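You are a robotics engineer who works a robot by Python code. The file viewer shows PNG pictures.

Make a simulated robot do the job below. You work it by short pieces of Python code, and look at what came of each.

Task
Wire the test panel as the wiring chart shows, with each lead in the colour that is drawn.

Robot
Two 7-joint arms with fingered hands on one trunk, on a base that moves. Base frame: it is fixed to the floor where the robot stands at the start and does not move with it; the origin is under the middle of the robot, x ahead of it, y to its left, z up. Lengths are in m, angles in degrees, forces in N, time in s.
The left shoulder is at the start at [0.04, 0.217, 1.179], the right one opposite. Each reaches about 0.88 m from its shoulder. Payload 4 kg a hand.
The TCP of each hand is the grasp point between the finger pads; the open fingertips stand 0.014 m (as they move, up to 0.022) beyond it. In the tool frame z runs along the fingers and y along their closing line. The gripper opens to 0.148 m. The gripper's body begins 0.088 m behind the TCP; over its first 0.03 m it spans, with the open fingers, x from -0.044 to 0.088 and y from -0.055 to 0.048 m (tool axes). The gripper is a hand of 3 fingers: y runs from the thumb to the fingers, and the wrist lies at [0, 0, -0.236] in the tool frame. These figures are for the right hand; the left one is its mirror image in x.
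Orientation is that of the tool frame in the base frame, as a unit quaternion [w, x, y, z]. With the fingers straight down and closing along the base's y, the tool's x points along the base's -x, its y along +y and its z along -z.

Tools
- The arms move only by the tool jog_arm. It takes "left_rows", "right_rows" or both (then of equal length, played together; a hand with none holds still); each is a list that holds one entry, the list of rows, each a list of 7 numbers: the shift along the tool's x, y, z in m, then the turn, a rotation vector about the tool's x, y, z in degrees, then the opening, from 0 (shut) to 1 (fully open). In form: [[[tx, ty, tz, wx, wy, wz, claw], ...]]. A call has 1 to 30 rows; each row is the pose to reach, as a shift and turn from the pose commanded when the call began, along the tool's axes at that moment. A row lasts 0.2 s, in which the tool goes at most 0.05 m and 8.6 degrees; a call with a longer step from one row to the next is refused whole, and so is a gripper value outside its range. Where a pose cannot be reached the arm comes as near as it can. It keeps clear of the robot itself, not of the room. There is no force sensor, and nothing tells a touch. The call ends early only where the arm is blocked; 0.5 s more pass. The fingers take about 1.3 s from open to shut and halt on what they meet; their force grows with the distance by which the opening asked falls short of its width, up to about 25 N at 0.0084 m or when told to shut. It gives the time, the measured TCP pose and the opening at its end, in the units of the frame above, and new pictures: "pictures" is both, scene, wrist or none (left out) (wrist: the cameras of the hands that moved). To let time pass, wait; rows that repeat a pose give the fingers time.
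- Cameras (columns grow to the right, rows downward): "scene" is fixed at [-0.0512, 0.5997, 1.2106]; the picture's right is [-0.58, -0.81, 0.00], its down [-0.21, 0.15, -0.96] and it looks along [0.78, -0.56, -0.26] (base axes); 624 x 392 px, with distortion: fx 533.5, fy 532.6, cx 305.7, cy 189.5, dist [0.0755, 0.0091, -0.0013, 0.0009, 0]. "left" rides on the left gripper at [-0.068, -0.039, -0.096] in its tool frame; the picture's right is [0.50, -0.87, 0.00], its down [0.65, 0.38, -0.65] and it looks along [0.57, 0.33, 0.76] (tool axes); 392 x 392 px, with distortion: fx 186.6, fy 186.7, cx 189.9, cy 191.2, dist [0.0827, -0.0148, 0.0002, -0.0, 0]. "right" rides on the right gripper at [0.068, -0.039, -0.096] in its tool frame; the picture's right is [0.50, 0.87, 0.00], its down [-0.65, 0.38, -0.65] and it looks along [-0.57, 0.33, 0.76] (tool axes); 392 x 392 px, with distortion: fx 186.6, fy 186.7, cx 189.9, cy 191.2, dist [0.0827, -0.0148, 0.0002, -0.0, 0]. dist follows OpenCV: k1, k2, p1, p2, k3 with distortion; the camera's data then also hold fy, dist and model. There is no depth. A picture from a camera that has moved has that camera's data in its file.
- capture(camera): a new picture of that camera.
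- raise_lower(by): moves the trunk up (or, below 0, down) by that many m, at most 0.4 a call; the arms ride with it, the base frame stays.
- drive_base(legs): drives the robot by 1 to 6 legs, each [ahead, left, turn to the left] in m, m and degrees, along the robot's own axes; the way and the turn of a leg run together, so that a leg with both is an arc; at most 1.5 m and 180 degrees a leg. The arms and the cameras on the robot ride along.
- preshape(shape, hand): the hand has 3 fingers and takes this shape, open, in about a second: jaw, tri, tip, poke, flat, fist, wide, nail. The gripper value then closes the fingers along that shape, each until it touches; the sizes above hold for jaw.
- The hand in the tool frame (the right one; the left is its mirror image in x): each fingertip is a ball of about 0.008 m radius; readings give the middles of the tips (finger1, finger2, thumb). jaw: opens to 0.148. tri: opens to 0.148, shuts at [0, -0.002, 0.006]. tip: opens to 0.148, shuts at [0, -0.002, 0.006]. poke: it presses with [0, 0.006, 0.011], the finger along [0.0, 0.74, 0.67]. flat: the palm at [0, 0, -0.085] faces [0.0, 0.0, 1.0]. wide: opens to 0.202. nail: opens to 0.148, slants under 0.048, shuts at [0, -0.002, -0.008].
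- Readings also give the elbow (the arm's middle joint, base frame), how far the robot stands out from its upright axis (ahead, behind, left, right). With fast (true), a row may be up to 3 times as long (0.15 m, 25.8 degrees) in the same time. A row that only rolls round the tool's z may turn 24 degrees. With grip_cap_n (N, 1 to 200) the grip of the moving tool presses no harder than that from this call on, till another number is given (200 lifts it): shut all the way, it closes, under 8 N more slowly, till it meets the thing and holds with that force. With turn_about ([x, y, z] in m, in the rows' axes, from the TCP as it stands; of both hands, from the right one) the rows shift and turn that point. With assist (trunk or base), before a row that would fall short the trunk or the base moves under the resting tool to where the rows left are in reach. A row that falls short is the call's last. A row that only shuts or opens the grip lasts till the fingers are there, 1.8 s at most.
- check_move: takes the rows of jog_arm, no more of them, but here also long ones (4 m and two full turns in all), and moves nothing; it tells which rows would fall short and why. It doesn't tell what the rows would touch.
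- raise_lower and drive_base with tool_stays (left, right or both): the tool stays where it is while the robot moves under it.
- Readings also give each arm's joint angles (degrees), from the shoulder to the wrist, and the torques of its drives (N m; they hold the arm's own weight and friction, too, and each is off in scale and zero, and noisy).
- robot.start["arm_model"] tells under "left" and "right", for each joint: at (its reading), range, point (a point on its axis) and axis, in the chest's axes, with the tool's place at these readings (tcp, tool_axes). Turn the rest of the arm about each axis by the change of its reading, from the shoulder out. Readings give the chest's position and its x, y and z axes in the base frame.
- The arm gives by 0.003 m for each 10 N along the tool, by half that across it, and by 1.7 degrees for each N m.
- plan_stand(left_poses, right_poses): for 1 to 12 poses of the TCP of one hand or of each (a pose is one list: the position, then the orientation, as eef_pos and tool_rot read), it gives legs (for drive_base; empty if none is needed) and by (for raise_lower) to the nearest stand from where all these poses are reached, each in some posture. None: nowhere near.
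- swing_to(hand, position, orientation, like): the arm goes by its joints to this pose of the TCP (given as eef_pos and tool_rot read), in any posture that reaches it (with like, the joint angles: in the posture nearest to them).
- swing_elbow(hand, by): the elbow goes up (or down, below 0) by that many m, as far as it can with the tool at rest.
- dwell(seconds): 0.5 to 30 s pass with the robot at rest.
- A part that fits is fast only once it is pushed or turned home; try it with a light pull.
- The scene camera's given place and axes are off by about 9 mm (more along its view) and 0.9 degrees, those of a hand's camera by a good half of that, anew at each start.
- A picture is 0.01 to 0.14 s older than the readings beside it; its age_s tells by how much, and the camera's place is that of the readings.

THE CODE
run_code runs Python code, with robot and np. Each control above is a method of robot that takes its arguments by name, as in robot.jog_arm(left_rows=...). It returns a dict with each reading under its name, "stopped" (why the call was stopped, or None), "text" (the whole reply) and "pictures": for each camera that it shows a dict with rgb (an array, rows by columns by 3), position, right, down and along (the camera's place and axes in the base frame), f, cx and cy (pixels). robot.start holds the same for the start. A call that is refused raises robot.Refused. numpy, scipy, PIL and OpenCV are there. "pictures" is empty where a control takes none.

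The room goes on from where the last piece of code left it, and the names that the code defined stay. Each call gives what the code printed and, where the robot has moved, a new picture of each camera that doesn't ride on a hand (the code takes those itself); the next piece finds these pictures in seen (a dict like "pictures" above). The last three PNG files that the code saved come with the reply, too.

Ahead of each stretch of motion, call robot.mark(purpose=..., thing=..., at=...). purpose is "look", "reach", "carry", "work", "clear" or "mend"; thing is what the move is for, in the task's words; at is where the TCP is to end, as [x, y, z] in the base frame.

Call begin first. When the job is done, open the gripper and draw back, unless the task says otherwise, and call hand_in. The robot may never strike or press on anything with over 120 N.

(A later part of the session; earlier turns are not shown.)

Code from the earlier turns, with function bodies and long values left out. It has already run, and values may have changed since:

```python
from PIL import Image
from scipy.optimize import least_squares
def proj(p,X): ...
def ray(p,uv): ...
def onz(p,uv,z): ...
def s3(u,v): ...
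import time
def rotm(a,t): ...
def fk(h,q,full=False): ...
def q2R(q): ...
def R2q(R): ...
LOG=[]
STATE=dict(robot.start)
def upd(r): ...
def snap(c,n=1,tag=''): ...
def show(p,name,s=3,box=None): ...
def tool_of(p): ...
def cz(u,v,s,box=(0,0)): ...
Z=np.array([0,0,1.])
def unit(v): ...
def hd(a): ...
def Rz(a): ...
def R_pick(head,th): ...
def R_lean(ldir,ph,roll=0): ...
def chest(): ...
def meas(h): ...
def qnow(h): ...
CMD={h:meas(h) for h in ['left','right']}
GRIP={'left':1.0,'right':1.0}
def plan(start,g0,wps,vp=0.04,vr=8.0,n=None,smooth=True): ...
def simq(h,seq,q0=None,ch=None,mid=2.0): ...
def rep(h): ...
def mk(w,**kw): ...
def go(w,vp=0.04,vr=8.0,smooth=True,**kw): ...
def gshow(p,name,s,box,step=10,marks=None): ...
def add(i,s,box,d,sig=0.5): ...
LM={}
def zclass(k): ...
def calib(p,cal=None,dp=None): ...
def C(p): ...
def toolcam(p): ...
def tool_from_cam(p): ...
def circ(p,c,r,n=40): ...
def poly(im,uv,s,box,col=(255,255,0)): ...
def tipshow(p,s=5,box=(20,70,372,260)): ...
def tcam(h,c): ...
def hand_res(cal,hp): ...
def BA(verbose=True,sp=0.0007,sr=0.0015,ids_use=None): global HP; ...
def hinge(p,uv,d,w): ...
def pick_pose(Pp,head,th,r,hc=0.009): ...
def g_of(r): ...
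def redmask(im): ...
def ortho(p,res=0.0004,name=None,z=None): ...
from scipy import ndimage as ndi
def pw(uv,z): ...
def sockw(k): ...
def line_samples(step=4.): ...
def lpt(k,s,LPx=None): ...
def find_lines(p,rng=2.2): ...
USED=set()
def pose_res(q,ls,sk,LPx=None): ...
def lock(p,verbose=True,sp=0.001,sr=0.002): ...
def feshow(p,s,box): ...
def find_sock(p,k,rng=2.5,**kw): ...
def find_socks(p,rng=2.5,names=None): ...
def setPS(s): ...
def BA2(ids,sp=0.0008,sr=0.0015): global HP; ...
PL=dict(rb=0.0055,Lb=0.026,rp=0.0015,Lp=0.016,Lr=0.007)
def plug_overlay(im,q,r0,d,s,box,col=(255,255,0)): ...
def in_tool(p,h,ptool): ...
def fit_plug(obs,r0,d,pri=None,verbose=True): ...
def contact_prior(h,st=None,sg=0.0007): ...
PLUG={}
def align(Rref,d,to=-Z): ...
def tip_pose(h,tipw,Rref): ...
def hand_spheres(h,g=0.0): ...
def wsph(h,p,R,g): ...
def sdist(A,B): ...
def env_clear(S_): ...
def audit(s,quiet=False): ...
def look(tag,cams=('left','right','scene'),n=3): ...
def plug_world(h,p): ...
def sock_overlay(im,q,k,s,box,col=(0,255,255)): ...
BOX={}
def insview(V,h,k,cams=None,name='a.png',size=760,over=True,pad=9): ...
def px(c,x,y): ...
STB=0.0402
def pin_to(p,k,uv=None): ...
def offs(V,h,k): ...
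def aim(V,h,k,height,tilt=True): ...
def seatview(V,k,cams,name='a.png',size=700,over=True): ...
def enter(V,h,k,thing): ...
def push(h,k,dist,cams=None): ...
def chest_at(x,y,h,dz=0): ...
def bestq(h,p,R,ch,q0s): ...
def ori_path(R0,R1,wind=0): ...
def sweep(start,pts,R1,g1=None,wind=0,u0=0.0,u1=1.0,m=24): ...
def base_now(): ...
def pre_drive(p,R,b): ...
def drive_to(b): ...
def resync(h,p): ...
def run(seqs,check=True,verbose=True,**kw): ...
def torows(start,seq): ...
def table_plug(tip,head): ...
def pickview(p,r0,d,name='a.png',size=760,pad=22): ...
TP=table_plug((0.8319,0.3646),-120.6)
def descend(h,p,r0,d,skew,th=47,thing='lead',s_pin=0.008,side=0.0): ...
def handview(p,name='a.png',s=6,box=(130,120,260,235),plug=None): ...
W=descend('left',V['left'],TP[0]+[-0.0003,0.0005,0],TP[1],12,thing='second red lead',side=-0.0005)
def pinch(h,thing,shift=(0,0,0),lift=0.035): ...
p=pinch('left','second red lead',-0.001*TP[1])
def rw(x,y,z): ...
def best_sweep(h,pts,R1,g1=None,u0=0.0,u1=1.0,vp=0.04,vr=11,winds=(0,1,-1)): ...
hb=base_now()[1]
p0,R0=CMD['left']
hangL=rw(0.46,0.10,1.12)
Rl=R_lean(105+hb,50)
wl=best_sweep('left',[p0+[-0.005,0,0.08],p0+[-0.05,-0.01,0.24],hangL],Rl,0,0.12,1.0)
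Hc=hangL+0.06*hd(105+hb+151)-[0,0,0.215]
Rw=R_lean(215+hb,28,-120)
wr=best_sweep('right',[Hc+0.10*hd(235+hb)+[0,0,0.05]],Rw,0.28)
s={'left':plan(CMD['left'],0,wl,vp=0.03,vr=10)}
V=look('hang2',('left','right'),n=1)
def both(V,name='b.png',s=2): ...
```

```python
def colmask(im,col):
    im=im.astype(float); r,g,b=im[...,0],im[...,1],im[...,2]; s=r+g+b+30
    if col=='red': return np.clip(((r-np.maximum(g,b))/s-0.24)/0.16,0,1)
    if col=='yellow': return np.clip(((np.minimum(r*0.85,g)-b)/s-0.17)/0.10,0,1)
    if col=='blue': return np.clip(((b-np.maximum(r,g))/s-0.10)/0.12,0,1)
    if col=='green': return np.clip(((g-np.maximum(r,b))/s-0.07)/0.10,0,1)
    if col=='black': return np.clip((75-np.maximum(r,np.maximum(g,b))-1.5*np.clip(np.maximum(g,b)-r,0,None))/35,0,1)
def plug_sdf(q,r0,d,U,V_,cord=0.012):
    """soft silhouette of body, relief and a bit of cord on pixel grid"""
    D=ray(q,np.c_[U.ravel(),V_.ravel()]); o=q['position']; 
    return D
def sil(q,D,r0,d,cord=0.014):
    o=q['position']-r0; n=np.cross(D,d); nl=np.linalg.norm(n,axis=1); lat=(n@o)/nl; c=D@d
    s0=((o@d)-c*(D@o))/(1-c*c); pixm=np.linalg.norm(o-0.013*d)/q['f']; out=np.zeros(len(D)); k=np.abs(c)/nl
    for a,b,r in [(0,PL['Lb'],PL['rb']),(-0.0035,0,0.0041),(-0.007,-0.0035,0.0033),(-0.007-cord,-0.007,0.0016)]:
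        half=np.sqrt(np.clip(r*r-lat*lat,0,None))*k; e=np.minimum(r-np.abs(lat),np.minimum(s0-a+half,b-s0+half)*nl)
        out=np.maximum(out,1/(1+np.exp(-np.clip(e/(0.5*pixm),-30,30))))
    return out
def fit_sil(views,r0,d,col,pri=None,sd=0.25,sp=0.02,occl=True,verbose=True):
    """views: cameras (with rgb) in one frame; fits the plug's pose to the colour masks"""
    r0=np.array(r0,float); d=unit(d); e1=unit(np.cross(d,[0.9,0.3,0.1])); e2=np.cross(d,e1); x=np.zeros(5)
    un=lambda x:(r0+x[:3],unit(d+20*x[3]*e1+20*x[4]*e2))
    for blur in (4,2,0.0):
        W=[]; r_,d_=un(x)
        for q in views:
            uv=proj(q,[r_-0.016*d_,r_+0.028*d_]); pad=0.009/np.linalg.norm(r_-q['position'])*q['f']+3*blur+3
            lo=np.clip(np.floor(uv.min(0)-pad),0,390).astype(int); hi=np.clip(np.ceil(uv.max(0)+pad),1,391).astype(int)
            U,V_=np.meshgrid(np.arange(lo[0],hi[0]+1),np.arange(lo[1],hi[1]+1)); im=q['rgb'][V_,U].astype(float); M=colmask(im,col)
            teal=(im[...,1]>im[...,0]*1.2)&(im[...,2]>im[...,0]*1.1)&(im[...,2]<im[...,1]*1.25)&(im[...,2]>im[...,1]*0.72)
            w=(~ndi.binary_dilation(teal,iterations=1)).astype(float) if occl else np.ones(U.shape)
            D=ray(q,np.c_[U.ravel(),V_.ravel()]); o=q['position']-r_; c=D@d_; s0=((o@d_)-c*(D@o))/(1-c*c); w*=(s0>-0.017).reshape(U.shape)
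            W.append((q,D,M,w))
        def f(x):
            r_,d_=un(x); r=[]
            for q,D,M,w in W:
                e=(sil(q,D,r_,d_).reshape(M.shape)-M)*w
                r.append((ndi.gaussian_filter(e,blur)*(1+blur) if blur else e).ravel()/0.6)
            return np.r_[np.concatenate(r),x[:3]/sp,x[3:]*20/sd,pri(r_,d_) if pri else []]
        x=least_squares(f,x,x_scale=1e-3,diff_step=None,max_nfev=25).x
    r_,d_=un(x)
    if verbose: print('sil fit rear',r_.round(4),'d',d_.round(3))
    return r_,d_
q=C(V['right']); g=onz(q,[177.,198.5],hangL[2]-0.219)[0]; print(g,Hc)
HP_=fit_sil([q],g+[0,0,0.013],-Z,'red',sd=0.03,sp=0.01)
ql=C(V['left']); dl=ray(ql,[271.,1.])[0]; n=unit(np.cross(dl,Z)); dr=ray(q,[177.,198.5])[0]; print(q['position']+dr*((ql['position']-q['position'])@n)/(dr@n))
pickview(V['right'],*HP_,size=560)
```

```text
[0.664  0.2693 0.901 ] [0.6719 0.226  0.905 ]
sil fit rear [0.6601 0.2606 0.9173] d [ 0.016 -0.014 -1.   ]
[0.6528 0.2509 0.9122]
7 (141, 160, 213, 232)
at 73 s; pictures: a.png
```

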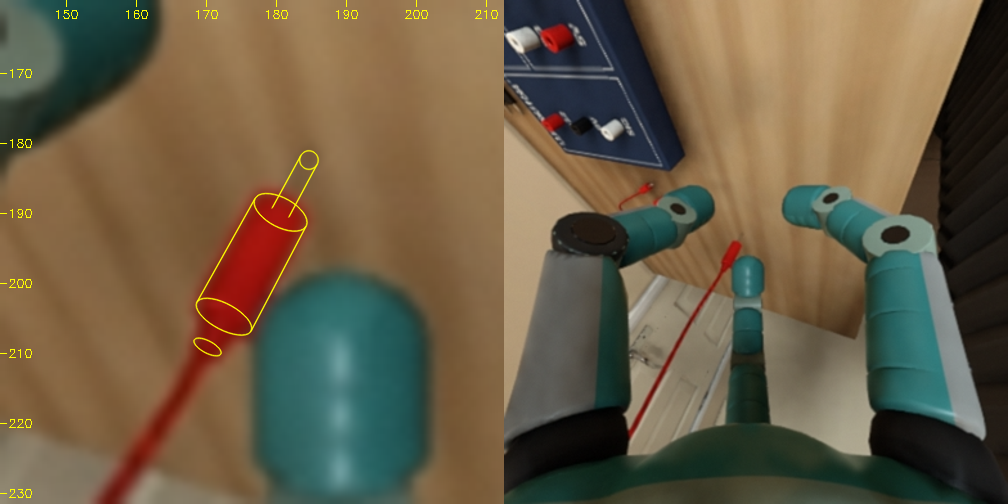

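```python
resync('right',V['right']); q_far=C(V['right'])
Hc=np.array([0.658,0.259,0.910]); ld=215+hb; pgr=Hc-Rw@[0,0,0.004]
robot.mark(purpose='reach',thing='second red lead, free plug',at=list(pgr))
s=mk({'right':[(pgr+0.06*hd(ld+10)+[0,0,0.012],Rw,0.3),(pgr+0.018*hd(ld),Rw,0.3)]},vp=0.018); audit(s); run(s); time.sleep(3.3)
V=look('round2',('right',),n=2); q=C(V['right'])
HP_=fit_sil([q],Hc+[0,0,0.009],-Z,'red',sd=0.03,sp=0.01)
HP2=fit_sil([q,q_far],*HP_,'red',sd=0.03,sp=0.01)
pickview(V['right'],*HP2,size=560)
```

```text
rows 9 hand-hand 0.094 at 8 tcp sep max 0.228
  right env (0.0866, 'tab', 8) ik 17.7 [  88.   13. -100.  127. -155.   95.  116.]
right t 75.6 pos [0.6403 0.252  0.9136] err mm [ 1.  -0.2  0.1] deg [-0.  -0.4  0.3] gap 0.0429 
   q [82.7, 13.6, -93.9, 128.3, -159.4, 102.9, 108.7] tips [[0.0259, 0.0147, 0.0062], [-0.0271, 0.0148, 0.0062], [-0.0001, -0.0305, 0.0054]]
lock 63 right lines 39 socks [] med 0.28 dp [-0.6  1.2 -0.5] [ 0.02  0.12 -0.09]
   cam pose - CMD [0.8 1.  0.7]
sil fit rear [0.6574 0.2529 0.9217] d [ 0.021 -0.012 -1.   ]
sil fit rear [0.6542 0.2488 0.924 ] d [ 0.073  0.061 -0.996]
6 (125, 128, 217, 220)
at 76 s; pictures: scene, a.png
```

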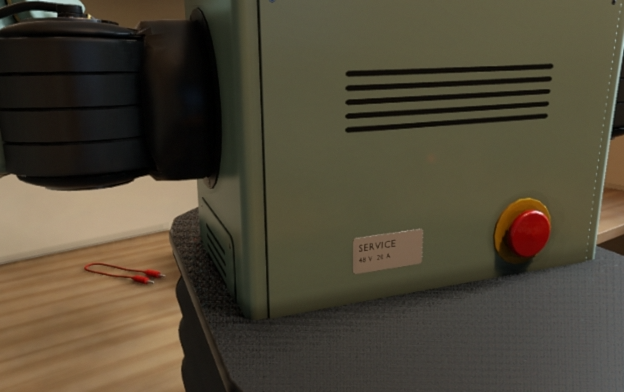

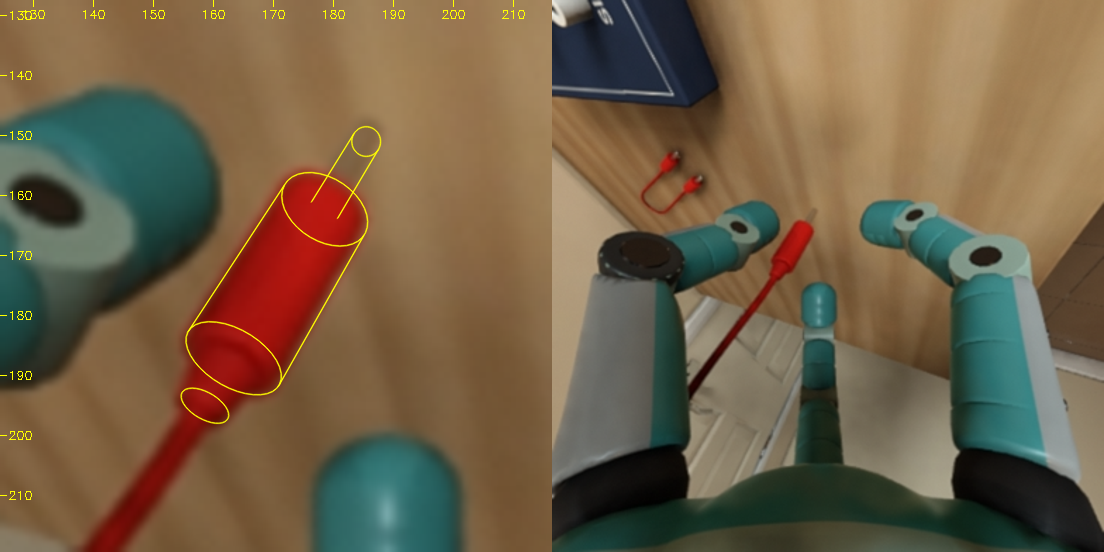

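```python
def airgrab(h,p,rear,d=-Z,thing='free plug',s_=0.009):
    t,R=tool_from_cam(p); corr=(rear+s_*d)-(t+R@[0,0,0.004]); p0,R0=CMD[h]; robot.mark(purpose='reach',thing=thing,at=list(p0+corr)); print('corr',(corr*1000).round(1))
    g=GRIP[h]; seq=plan(CMD[h],g,[(p0+corr,R0,0.22)],vp=0.007)+[(p0+corr,R0,0.12),(p0+corr,R0,0.06),(p0+corr,R0,0.0)]
    run({h:seq},verbose=False); p=snap(h,2,'airshut'); print(STATE[h+'_fingertips'],STATE[h+'_finger_gap']); return p
pR=airgrab('right',V['right'],np.array([0.656,0.251,0.923]),thing='second red lead, free plug')
PLUG0=dict(PLUG)
PLUG['right']=fit_sil([toolcam(pR)],*PLUG0['right'],'red',pri=contact_prior('right'),sp=0.004)
pL=LOG[60]; PLUG['left']=fit_sil([toolcam(pL)],*PLUG0['left'],'red',pri=contact_prior('left'),sp=0.002,sd=0.1)
bx=(160,135,230,210)
Image.fromarray(np.hstack([handview(pL,None,10,bx,PLUG['left']),handview(pR,None,10,bx,PLUG['right'])])).save('a.png')
```

```text
corr [14.1 -2.9  3.3]
[[0.0084, 0.0049, 0.0024], [-0.009, 0.0059, 0.0031], [0.0006, -0.0121, 0.0028]] 0.0181
sil fit rear [-0.0022 -0.0025 -0.0058] d [0.135 0.179 0.975]
sil fit rear [-0.0006  0.0144  0.0029] d [ 0.064 -0.755  0.652]
at 78 s; pictures: scene, a.png
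```

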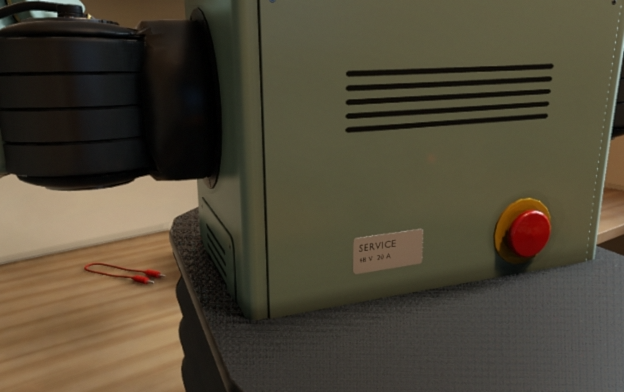

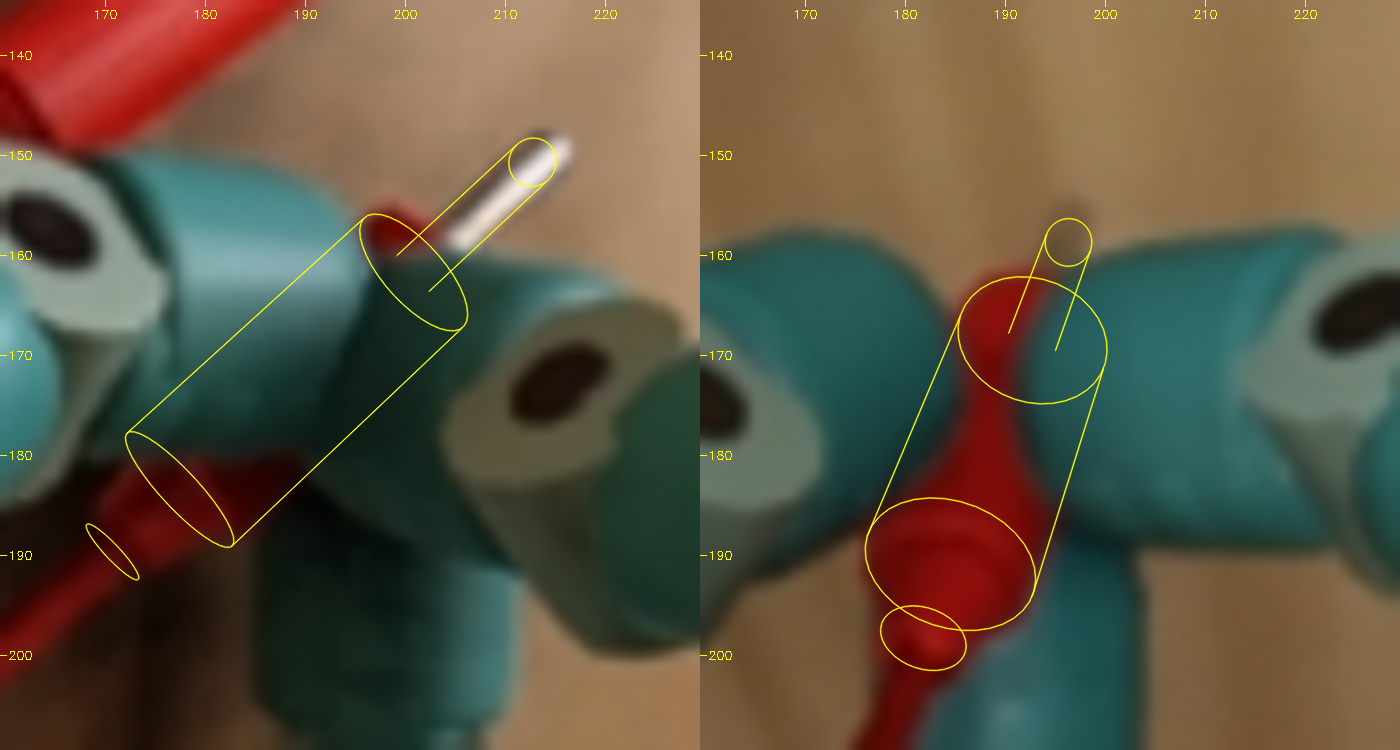

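```python
OWN={}
def own(h,p,tip,rear,s,box,prev=None,x0=0):
    tc=toolcam(p); OWN[h]=[(tc,STB,cz(tip[0]-x0,tip[1],s,box),0.3),(tc,0,cz(rear[0]-x0,rear[1],s,box),0.6)]
    r_,d_=prev or PLUG[h]; cp=contact_prior(h,p['state'],0.001)
    PLUG[h]=fit_plug(OWN[h],r_,d_,lambda r,d:np.r_[cp(r,d),(d-d_)/0.05,(r-r_)/0.002])
own('left',pL,(547,152),(183,487),10,bx); own('right',pR,(1071,224),(952,572),10,bx,x0=700)
robot.mark(purpose='carry',thing='second red lead to left motor +12',at=list(sockw('L12')+[0,0,0.047]))
drive_to((0.235,0.2,0))
def carry(h,k,Rref,h2,wait,Rref2,via=None,via2=None,hover=0.012,n=None,go_=True):
    pl_,Rl_=tip_pose(h,sockw(k)+[0,0,hover],Rref); pr_,Rr_=tip_pose(h2,wait,Rref2)
    wl=best_sweep(h,(via or [])+[pl_+[-0.008,0,0.035],pl_],Rl_,0,0,0.85); wr=best_sweep(h2,(via2 or [])+[pr_+[-0.01,0,0.015],pr_],Rr_,0,0,0.85)
    n=max(len(plan(CMD[h],0,wl,vp=0.022)),len(plan(CMD[h2],0,wr,vp=0.022)))
    s={h:plan(CMD[h],0,wl,n=n),h2:plan(CMD[h2],0,wr,n=max(n-3,len(plan(CMD[h2],0,wr,vp=0.035))))}; audit(s); return s
s=carry('left','L12',R_lean(120,50),'right',sockw('L12')+[-0.052,-0.147,0.038],R_lean(212,13,-120),via=[[0.78,0.26,1.04]],via2=[[0.72,0.10,0.945]])
```

```text
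rear [-0.4 13.9  3.2] d [ 0.044 -0.781  0.622] phi 51.5 tipball [  1.4 -17.5  28.2] sd 1.1 res [-0.2  0.2  0.4 -0.1 -0.5  0.6 -0.4 -0.5 -0.6  0.1 -0.3  0.1]
rear [-2.3 -2.3 -6. ] d [0.179 0.154 0.972] phi 13.6 tipball [ 4.9  3.9 33.1] sd 0.87 res [-0.   0.2 -0.1 -0.3 -0.2  0.3  0.9 -0.5 -0.1 -0.1  0.1 -0.1]
drive [ 0.017 -0.101 15.1  ] -> [0.238, 0.1985, -0.2] None
   left pred-meas mm [ 3.1  1.3 -0.4] [0.23 0.02 0.1 ]
   right pred-meas mm [ 4.  -2.  -1.6] [-0.04  0.29 -0.42]
left roll -12 ik 0.0
right roll 2 ik 0.0
rows 18 hand-hand 0.082 at 1 tcp sep max 0.204
  left env (0.0243, 'L12', 17) ik 0.0 [  64.   19.  -66.   72. -116.   55.  148.]
  right env (0.0562, 'D6', 14) ik 0.0 [  95.   35. -102.   84. -115.   82.   55.]
at 80 s; pictures: scene
```

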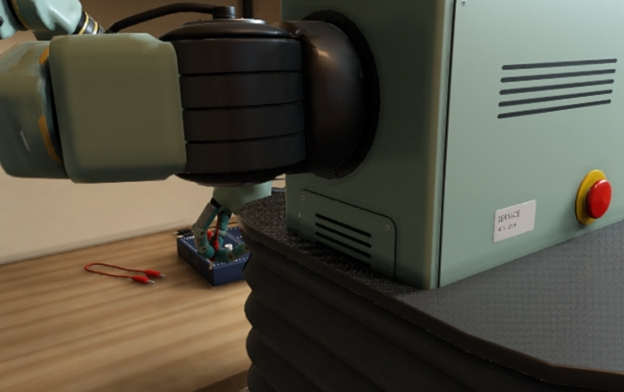

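```python
run(s)
def hover_view(h,k,tag='hov'):
    o='right' if h=='left' else 'left'; V=look(tag,(h,o)); offs(V,h,k); BOX.clear(); insview(V,h,k,[h,o],size=700); return V
V=hover_view('left','L12'); both(V)
```

```text
left t 84.9 pos [0.8971 0.1652 0.9001] err mm [ 0.5  0.5 -0.6] deg [ 0.2 -0.1  0.1] gap 0.0147 
   q [68.8, 21.8, -75.3, 75.2, -109.6, 47.3, 153.0] tips [[-0.009, 0.001, 0.0033], [0.0102, 0.0021, 0.0023], [0.0006, -0.0054, 0.0006]]
right t 84.9 pos [0.8506 0.0066 0.928 ] err mm [ 2.1 -1.  -1. ] deg [ 0.  -0.1  0. ] gap 0.018 
   q [88.3, 36.2, -90.1, 86.3, -125.3, 91.4, 51.6] tips [[0.0077, 0.0048, 0.0019], [-0.0091, 0.0053, 0.0032], [0.0006, -0.0121, 0.0028]]
lock 65 left lines 162 socks ['L12'] med 0.1 dp [0.3 1.  0.6] [0.04 0.   0.06]
   cam pose - CMD [ 0.   2.4 -0.4]
lock 66 right lines 186 socks ['Lsig', 'D6', 'D9'] med 0.1 dp [-1.   1.1  0.9] [-0.05  0.02  0.02]
   cam pose - CMD [ 1.3 -0.5 -1.1]
tip ball - hole (mm) [ 0.12  2.47 11.61] tilt [0.1 0.1]
{'left': (10, (161, 130, 229, 198), 0), 'right': (12, (128, 208, 182, 262), 700)}
at 85 s; pictures: scene, a.png, b.png
```

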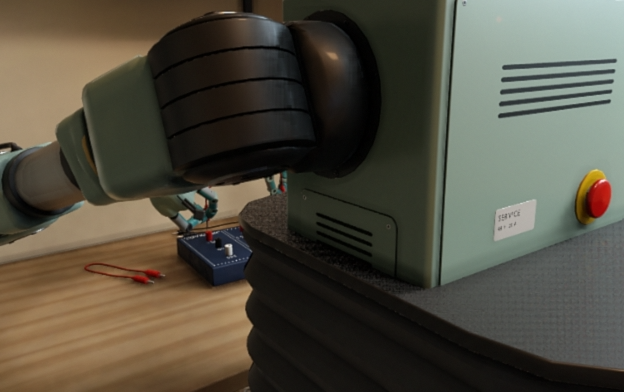

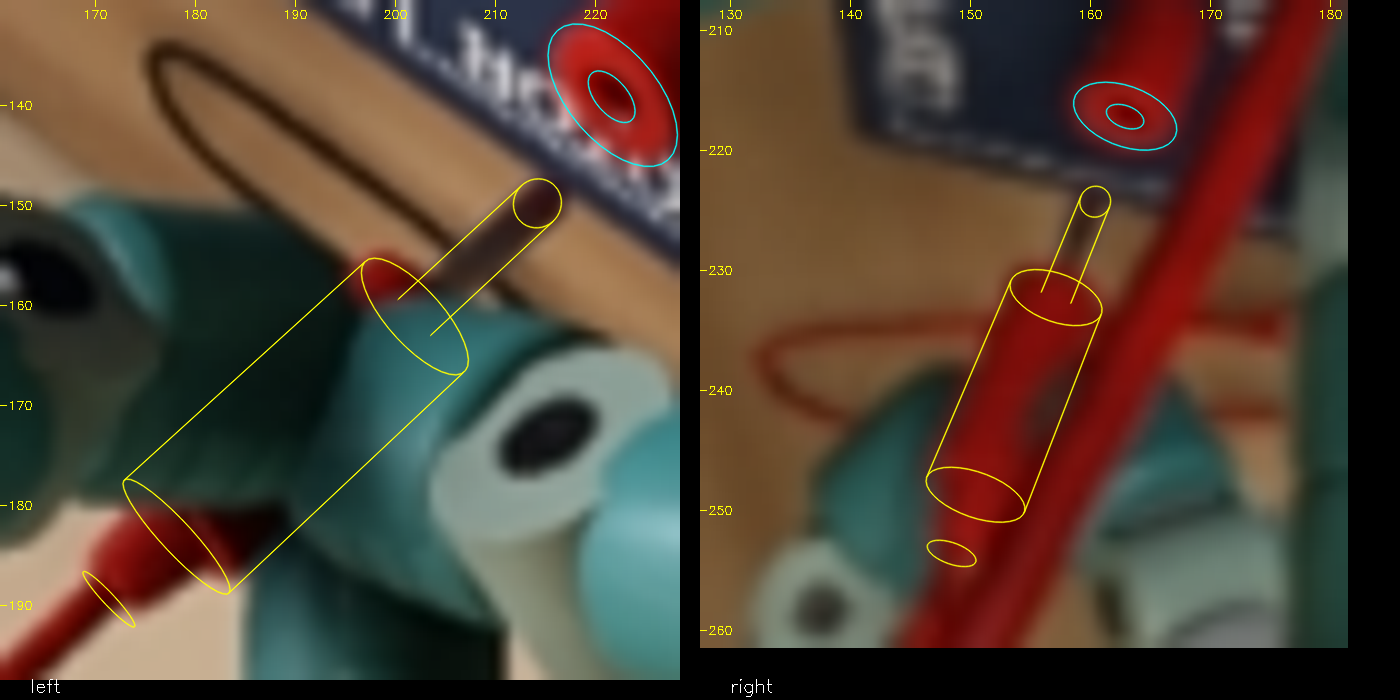

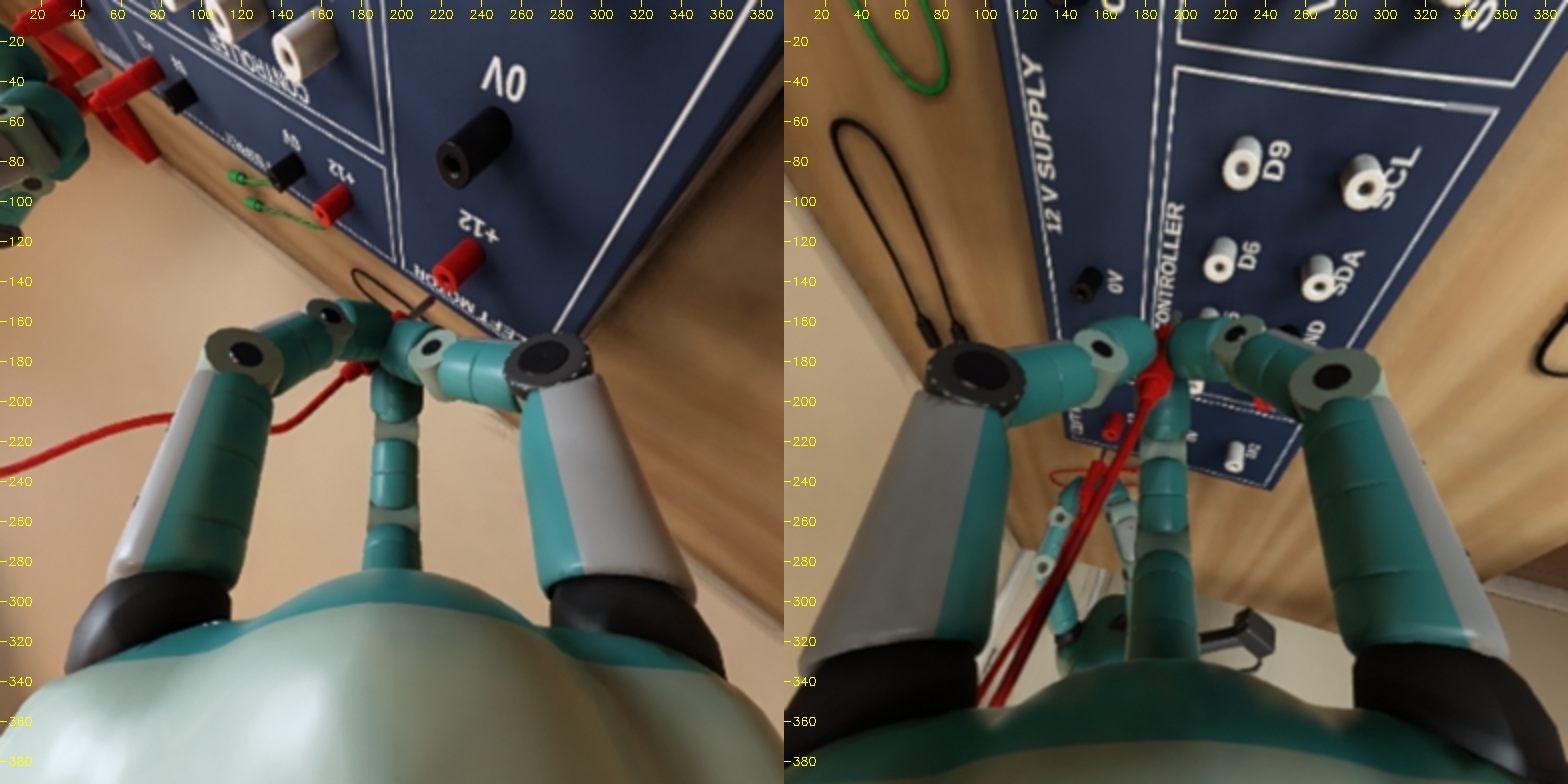

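```python
def insert(V,h,k,thing,dist=None,tol=0.0016):
    o='right' if h=='left' else 'left'; tilted=PLUG[h][1][2]<0.85
    pa,Ra=aim(V,h,k,0.0035); robot.mark(purpose='carry',thing=thing,at=list(pa))
    run({h:plan(CMD[h],0,[(pa+[0,0,0.003],Ra,None),(pa,None,None)],vp=0.004)},verbose=False)
    W=look('near',(h,),n=2); e,d=offs(W,h,k); print('   tq',STATE[h+'_joint torques'])
    if np.hypot(*e[:2])>tol: print('too far off, stopping'); W=look('near',(h,o)); insview(W,h,k,[h,o],size=700); return W,False
    W,e=enter(W,h,k,thing)
    if e[2]>-0.0015 or np.hypot(*e[:2])>0.0015: print('entry doubtful'); W=look('in',(h,o)); insview(W,h,k,[h,o],size=700); return W,False
    W,e=push(h,k,dist or (0.0245 if tilted else 0.0215),(h,o)); insview(W,h,k,[h,o],size=600); return W,True
W,ok=insert(V,'left','L12','red lead into left motor +12')
```

```text
lock 67 left lines 163 socks ['S0L'] med 0.09 dp [0.3 1.  0.5] [0.01 0.   0.06]
   cam pose - CMD [-0.4  2.9 -0.5]
tip ball - hole (mm) [-0.39  0.62  3.34] tilt [0.1 0.2]
   tq [20.19, 0.45, 5.13, 1.76, 0.07, -0.48, -0.04]
lock 68 left lines 161 socks [] med 0.09 dp [-0.2  0.4 -0.5] [0.01 0.02 0.03]
   cam pose - CMD [-0.3  3.   1.7]
tip ball - hole (mm) [ 0.11  0.03 -1.76] tilt [0.2 0.1]
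   tips [[-0.009, 0.001, 0.0033], [0.0102, 0.0021, 0.0023], [0.0006, -0.0054, 0.0006]] tq [18.76, 1.35, 4.8, 1.18, 0.06, -0.23, -0.07]
lock 69 left lines 149 socks [] med 0.08 dp [ 0.8 -0.5 -0.6] [0.   0.02 0.09]
   cam pose - CMD [ 0.2  3.8 11.5]
lock 70 right lines 185 socks ['Lsig', 'D6', 'D9'] med 0.11 dp [0.8 0.4 0.2] [ 0.02 -0.07  0.03]
   cam pose - CMD [ 0.2  0.4 -0. ]
tip ball - hole (mm) [  0.87   0.46 -16.31] tilt [ 0.6 -0.6]
   tips [[-0.009, 0.0025, 0.0032], [0.0092, 0.0034, 0.003], [-0.0007, -0.0033, -0.0012]] tq [9.31, 1.41, -0.04, -1.61, -0.95, 1.66, -0.04]
{'left': (10, (162, 140, 222, 200), 0), 'right': (14, (139, 200, 181, 242), 600)}
at 89 s; pictures: scene, a.png
```

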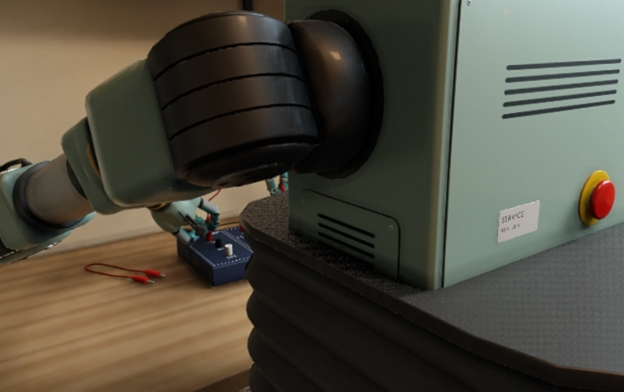

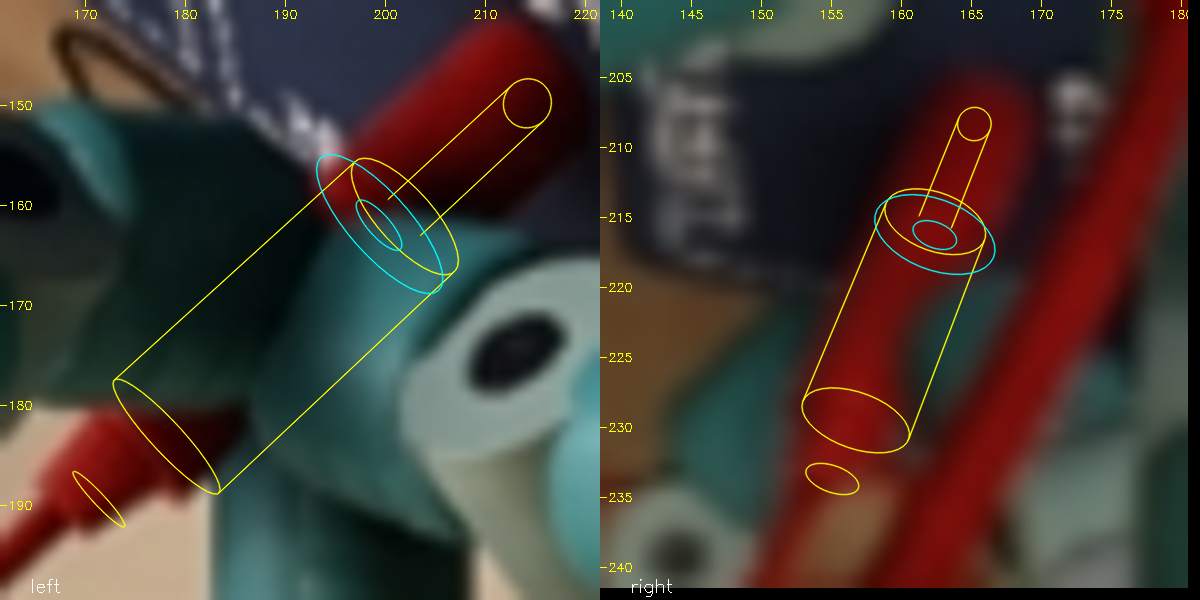

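```python
def release(h,k,W,thing,g=0.18,cams=None):
    USED.add(k); p0,R0=CMD[h]; up=float(np.clip((tool_from_cam(W[h])[0]-p0)[2],0.004,0.014))+(0.001 if PLUG[h][1][2]<0.85 else 0.0)
    robot.mark(purpose='clear',thing=thing,at=list(p0+[0,0,up]))
    run({h:[(p0+[0,0,up*0.45],R0,0),(p0+[0,0,up*0.85],R0,0),(p0+[0,0,up],R0,0.0),(p0+[0,0,up],R0,g)]},verbose=False)
    V=look('rel',cams or (h,),n=2); resync(h,V[h]); c=(cams or (h,))[-1]
    Image.fromarray(np.hstack([seatview(V,k,[c],None,size=420),seatview(V,k,[c],None,size=420,over=False)])).save('seat.png'); return V
release('left','L12',W,'red lead in left motor +12')
resync('right',W['right'])
def second(h,k,Rref,o,ld,back=0.06,up=0.045,via=None,Ro=None,delay=2,hover=0.012):
    p0,R0=CMD[o]; pr_,Rr_=tip_pose(h,sockw(k)+[0,0,hover],Rref)
    wl=[(p0+0.4*back*hd(ld)+[0,0,0.45*up],None,0.2),(p0+back*hd(ld)+[0,0,up],R0 if Ro is None else Ro,0.2)]
    wr=best_sweep(h,(via or [])+[pr_+[-0.004,0,0.018],pr_],Rr_,0,0,0.8)
    s={o:plan(CMD[o],GRIP[o],wl,vp=0.012),h:[(CMD[h][0],CMD[h][1],0)]*delay+plan(CMD[h],0,wr,vp=0.014)}; audit(s); return s
s=second('right','S12L',R_lean(205,13,-120),'left',120)
robot.mark(purpose='carry',thing='red lead to supply +12 (left)',at=list(s['right'][-1][0]))
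run(s,verbose=False)
V=hover_view('right','S12L')
```

```text
lock 71 left lines 156 socks [] med 0.09 dp [-1.6  0.8  0.3] [-0.01  0.05  0.02]
   cam pose - CMD [ 0.3  3.2 -1.2]
right roll 7 ik 0.0
rows 12 hand-hand 0.079 at 11 tcp sep max 0.179
  left env (0.0029, 'L12', 0) ik 0.0 [  64.   30.  -66.   86. -116.   56.  152.]
  right env (0.0305, 'S12L', 11) ik 0.0 [  91.   19. -103.   63. -113.   80.   57.]
lock 72 right lines 111 socks ['S12L'] med 0.1 dp [-0.6  1.5 -0.7] [ 0.05 -0.02  0.01]
   cam pose - CMD [ 1.5 -0.8 -0.7]
lock 73 left lines 176 socks ['L0', 'S0L', 'D6'] med 0.1 dp [-0.2  0.4  0.4] [ 0.07 -0.02  0.06]
   cam pose - CMD [-1.2  0.7  0.5]
tip ball - hole (mm) [ 1.45 -0.71 11.32] tilt [-0.   0.2]
{'right': (10, (157, 141, 225, 209), 0), 'left': (13, (108, 91, 160, 143), 700)}
at 95 s; pictures: scene, seat.png, a.png
```

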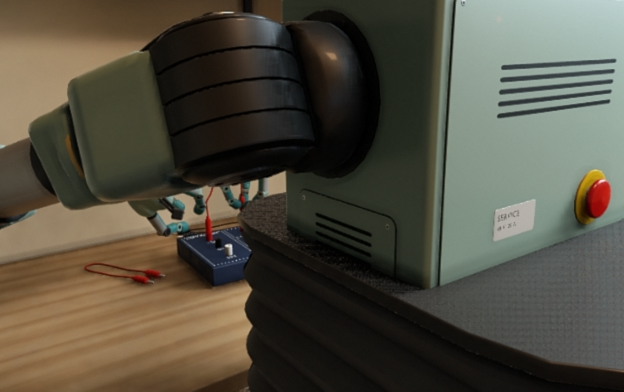

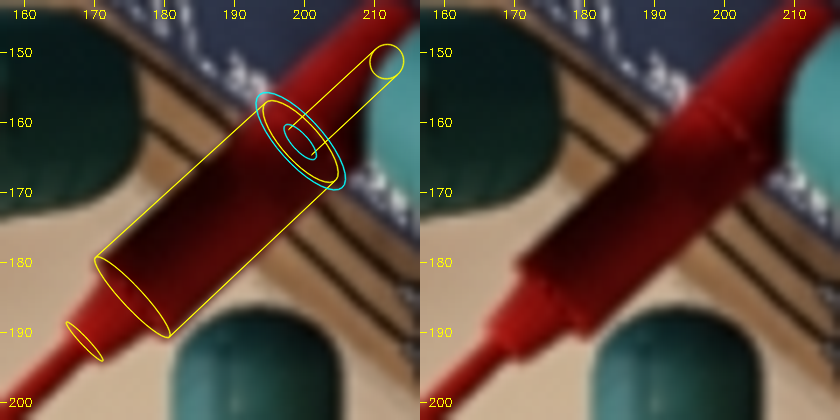

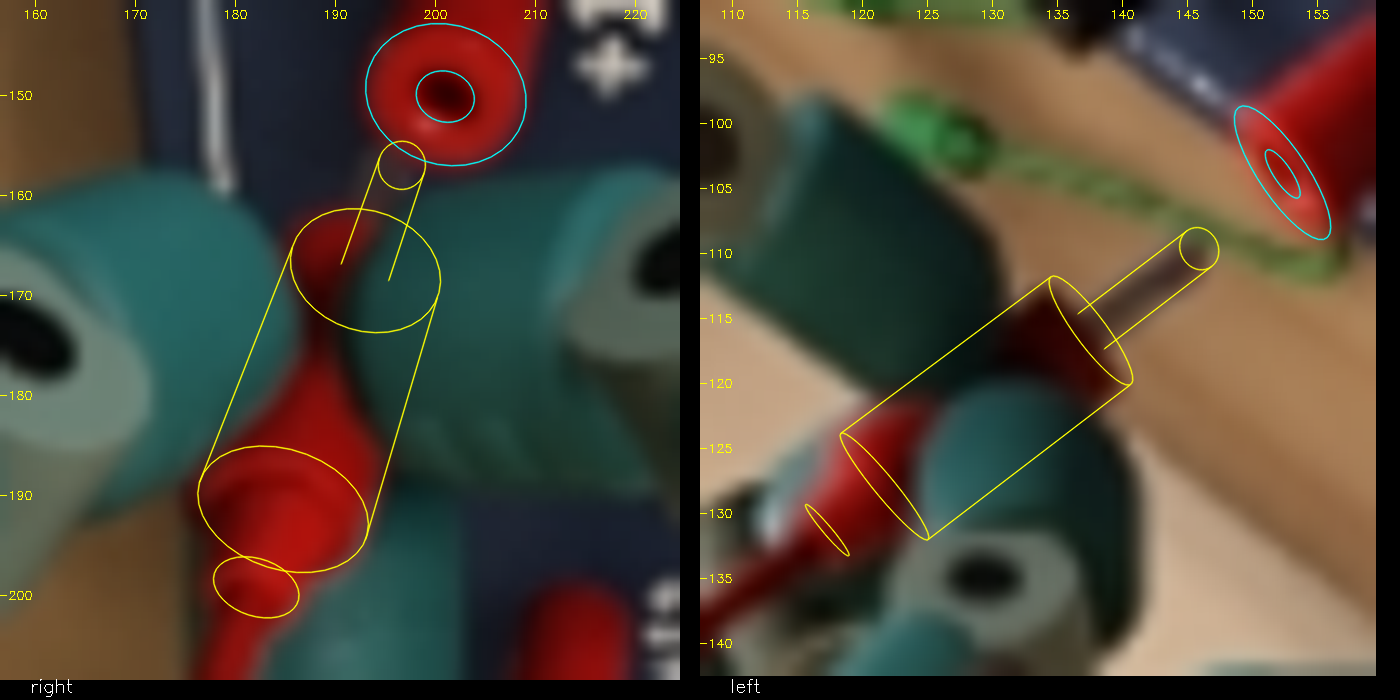

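```python
def refit(V,h,k,own_pts,oth_pts,pin=True):
    """pts: dict with tip / front / rear / axis -> picture coordinates in the last insview"""
    o='right' if h=='left' else 'left'; sv={'tip':(STB,0.3),'front':(PL['Lb'],0.5),'rear':(0,0.6),'relief':(-0.007,0.6),'axis':('axis',0.4),'axis2':('axis',0.4)}
    obs=[(toolcam(V[h]),sv[n][0],px(h,*xy),sv[n][1]) for n,xy in own_pts.items()]+[(in_tool(V[o],h,V[h]),sv[n][0],px(o,*xy),sv[n][1]*1.2) for n,xy in oth_pts.items()]
    r_,d_=PLUG[h]; cp=contact_prior(h,V[h]['state'],0.0012)
    PLUG[h]=fit_plug(obs,r_,d_,lambda r,d:np.r_[cp(r,d),(d-d_)/0.06,(r-r_)/0.002]); offs(V,h,k)
refit(V,'right','S12L',dict(tip=(389,167),rear=(279,512)),dict(tip=(1203,253),front=(1093,335),rear=(884,487)))
W,ok=insert(V,'right','S12L','red lead into supply +12 (left)')
```

```text
rear [-2.3 -2.4 -6.1] d [0.163 0.142 0.976] phi 12.5 tipball [ 4.2  3.3 33.2] sd 0.35 res [ 0.4 -0.2  0.1 -0.3 -0.2  0.7 -0.   0.2 -0.   0.   0.6 -0.  -0.3 -0.2  0.1 -0.  -0.1 -0. ]
tip ball - hole (mm) [ 2.33 -0.51 11.39] tilt [1.1 0.5]
lock 74 right lines 102 socks [] med 0.1 dp [-0.2  0.5  0.5] [ 0.06 -0.03 -0.02]
   cam pose - CMD [ 1.2 -0.2 -0.5]
tip ball - hole (mm) [-0.28  0.59  3.64] tilt [-0.1 -0.1]
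   tq [27.48, -1.31, 6.2, 0.65, -0.19, -0.27, 0.14]
lock 75 right lines 99 socks [] med 0.13 dp [-1.3  0.5 -1.3] [ 0.03 -0.01  0.01]
   cam pose - CMD [1.3 0.1 0.3]
tip ball - hole (mm) [ 0.06  0.29 -3.16] tilt [-0.  0.]
   tips [[0.0076, 0.0038, 0.0033], [-0.0091, 0.0053, 0.0032], [-0.0003, -0.0119, 0.0027]] tq [25.43, -0.96, 5.08, 0.4, -0.28, -0.11, 0.15]
lock 76 right lines 97 socks [] med 0.11 dp [-0.3  0.5 -1.2] [ 0.07 -0.04 -0.01]
   cam pose - CMD [1.3 0.4 8.6]
lock 77 left lines 178 socks ['L0', 'D6'] med 0.1 dp [-0.4  1.9  1. ] [ 0.04 -0.01  0.04]
   cam pose - CMD [-2.1  1.1  1.1]
tip ball - hole (mm) [  0.37   0.61 -16.38] tilt [0.4 0.1]
   tips [[0.0084, 0.0043, 0.0023], [-0.009, 0.0048, 0.0029], [-0.0003, -0.0119, 0.0027]] tq [14.42, -1.18, 0.88, 0.23, 0.19, 0.34, 0.14]
{'right': (10, (158, 148, 218, 208), 0), 'left': (13, (126, 85, 170, 129), 600)}
at 100 s; pictures: scene, a.png
```

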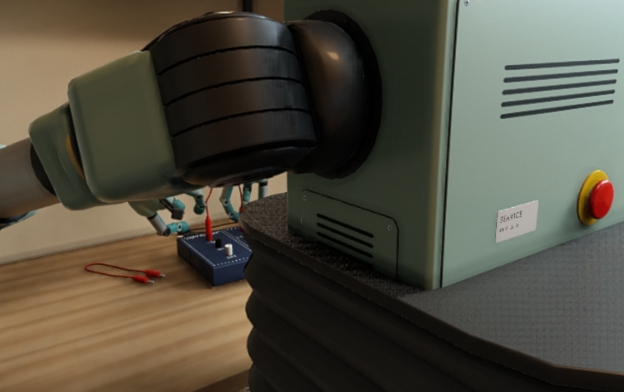

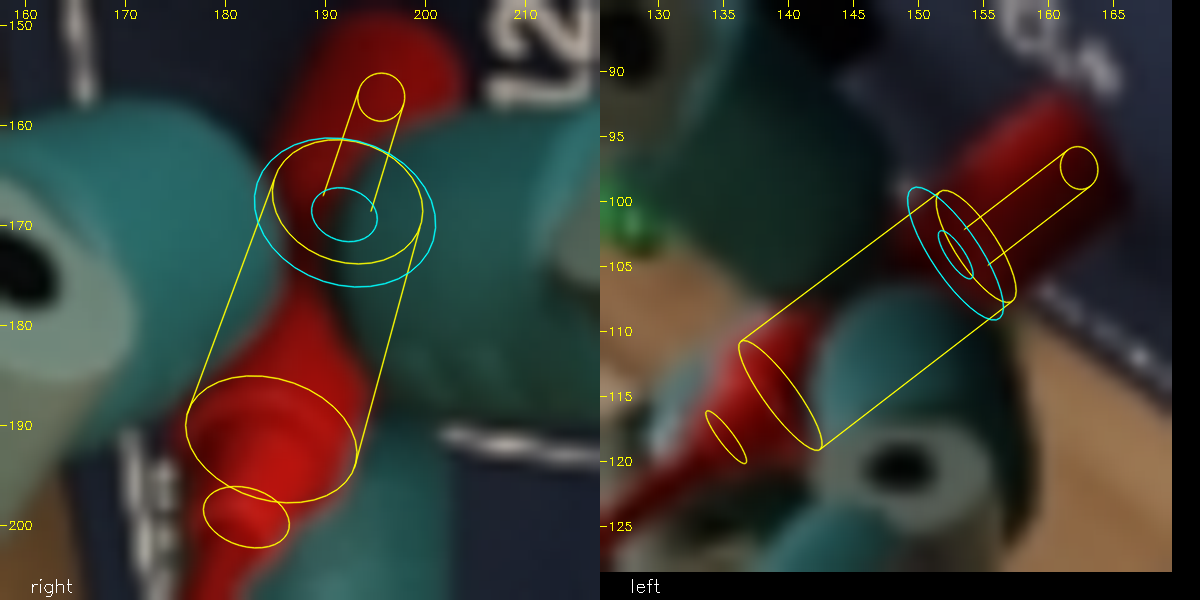

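```python
V=release('right','S12L',W,'red lead in supply +12 (left)',cams=('right','left')); resync('left',V['left'])
p0,R0=CMD['right']
TP=table_plug(LM['t_b1B'],-82.5); print(LM['t_b1B'],LM['t_f1B'])
pg,Rg=pick_pose(TP[0]+0.008*TP[1],-82.5+12,47,0.0178); ph=pg+[0,0,0.045]-0.035*hd(-70)
pl0=CMD['left'][0]
wl=best_sweep('left',[pl0+[-0.06,0.03,0.04],[0.68,0.10,0.94],ph],Rg,0.2,0.1,0.95)
waitR=np.array([0.70,-0.16,1.0])
wr=best_sweep('right',[p0+[-0.008,-0.004,0.035],p0+[-0.06,-0.035,0.10],waitR],R_lean(215,28,-120),0.28,0.3,1.0)
s={'left':plan(CMD['left'],0.2,wl,vr=11),'right':plan(CMD['right'],GRIP['right'],wr,vp=0.022)}; audit(s)
```

```text
lock 78 right lines 100 socks [] med 0.11 dp [-0.4  2.3  0.2] [ 0.07 -0.    0.01]
   cam pose - CMD [ 0.8 -0.3 -0.7]
lock 79 left lines 177 socks ['D6'] med 0.1 dp [-0.3  0.8  0.3] [ 0.05  0.02 -0.01]
   cam pose - CMD [-1.1  0.8  0.7]
[ 0.6431 -0.107   0.8054] [ 0.6411 -0.0913  0.8054]
left roll 189 ik 5.5
right roll -9 ik 0.0
rows 21 hand-hand 0.084 at 0 tcp sep max 0.203
  left env (0.0444, 'tab', 20) ik 5.5 [  70.    1.  -98.  106. -160.   60.   32.]
  right env (0.0079, 'S12L', 0) ik 0.0 [  88.   80.  -82.  118. -112.   80.   41.]
at 102 s; pictures: scene, seat.png
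```

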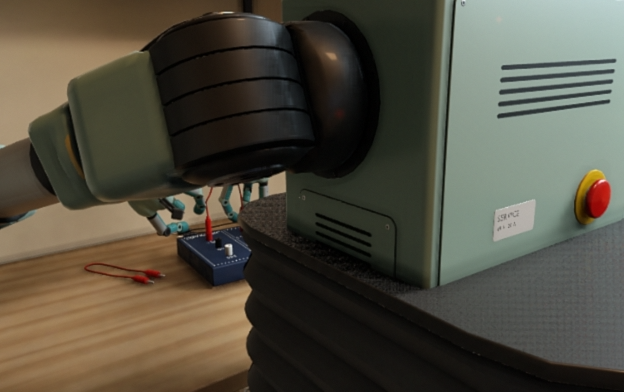

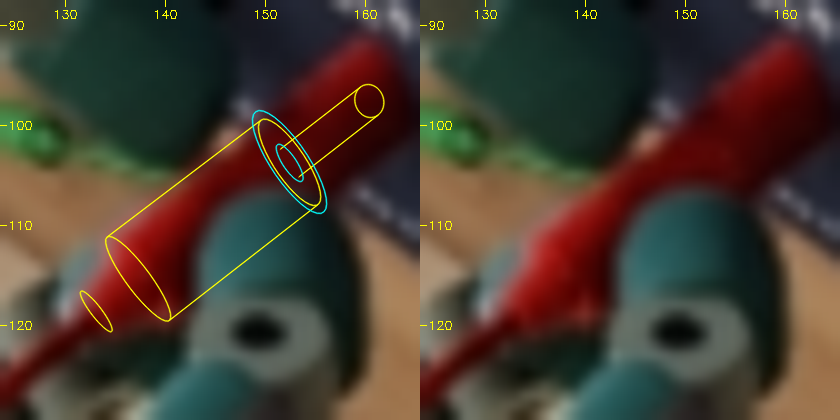

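```python
test=s['left']+plan(s['left'][-1][:2],0.2,[(pg,Rg,0.13)],vp=0.03)
print(robot.check_move(left_rows=[torows(CMD['left'],test)])['text'][:200])
robot.mark(purpose='reach',thing='black lead',at=list(ph))
run(s)
V=look('pre3',('left','right'),n=2); pickview(V['left'],*TP); show(V['right'],'b.png',2)
```

```text
every row is in reach
left fingertips at the last pose, as now bent (base frame): [[0.659, -0.069, 0.808], [0.621, -0.082, 0.808], [0.648, -0.096, 0.832]]
left t 107.1 pos [ 0.629  -0.046   0.8639] err mm [ 1.7 -3.8 -0.8] deg [-0.1  0.1  0.3] gap 0.0272 
   q [88.0, -4.7, -116.8, 106.1, -164.1, 46.1, 65.2] tips [[-0.0198, 0.0106, 0.0055], [0.0207, 0.0101, 0.0056], [-0.0008, -0.0221, 0.0058]]
right t 107.1 pos [ 0.6998 -0.1595  0.9986] err mm [-0.2  0.5 -1.4] deg [-0.1 -0.1  0. ] gap 0.042 
   q [90.3, 80.1, -83.5, 118.9, -111.8, 80.2, 41.4] tips [[0.025, 0.0135, 0.0063], [-0.0239, 0.0138, 0.0054], [-0.0006, -0.0282, 0.0054]]
lock 80 left lines 0 socks [] med None dp [0. 0. 0.] [0. 0. 0.]
   cam pose - CMD [ 0.3 -2.5  1.7]
lock 81 right lines 258 socks ['Lsig', 'Rsig', 'D3', 'D9', 'SDA', 'SCL', 'gG', 'gSCL', 'gSDA'] med 0.13 dp [-0.4  1.6  1.4] [-0.01  0.01 -0.08]
   cam pose - CMD [-0.6 -1.  -0.3]
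9 (138, 105, 218, 185)
at 107 s; pictures: scene, a.png, b.png
```

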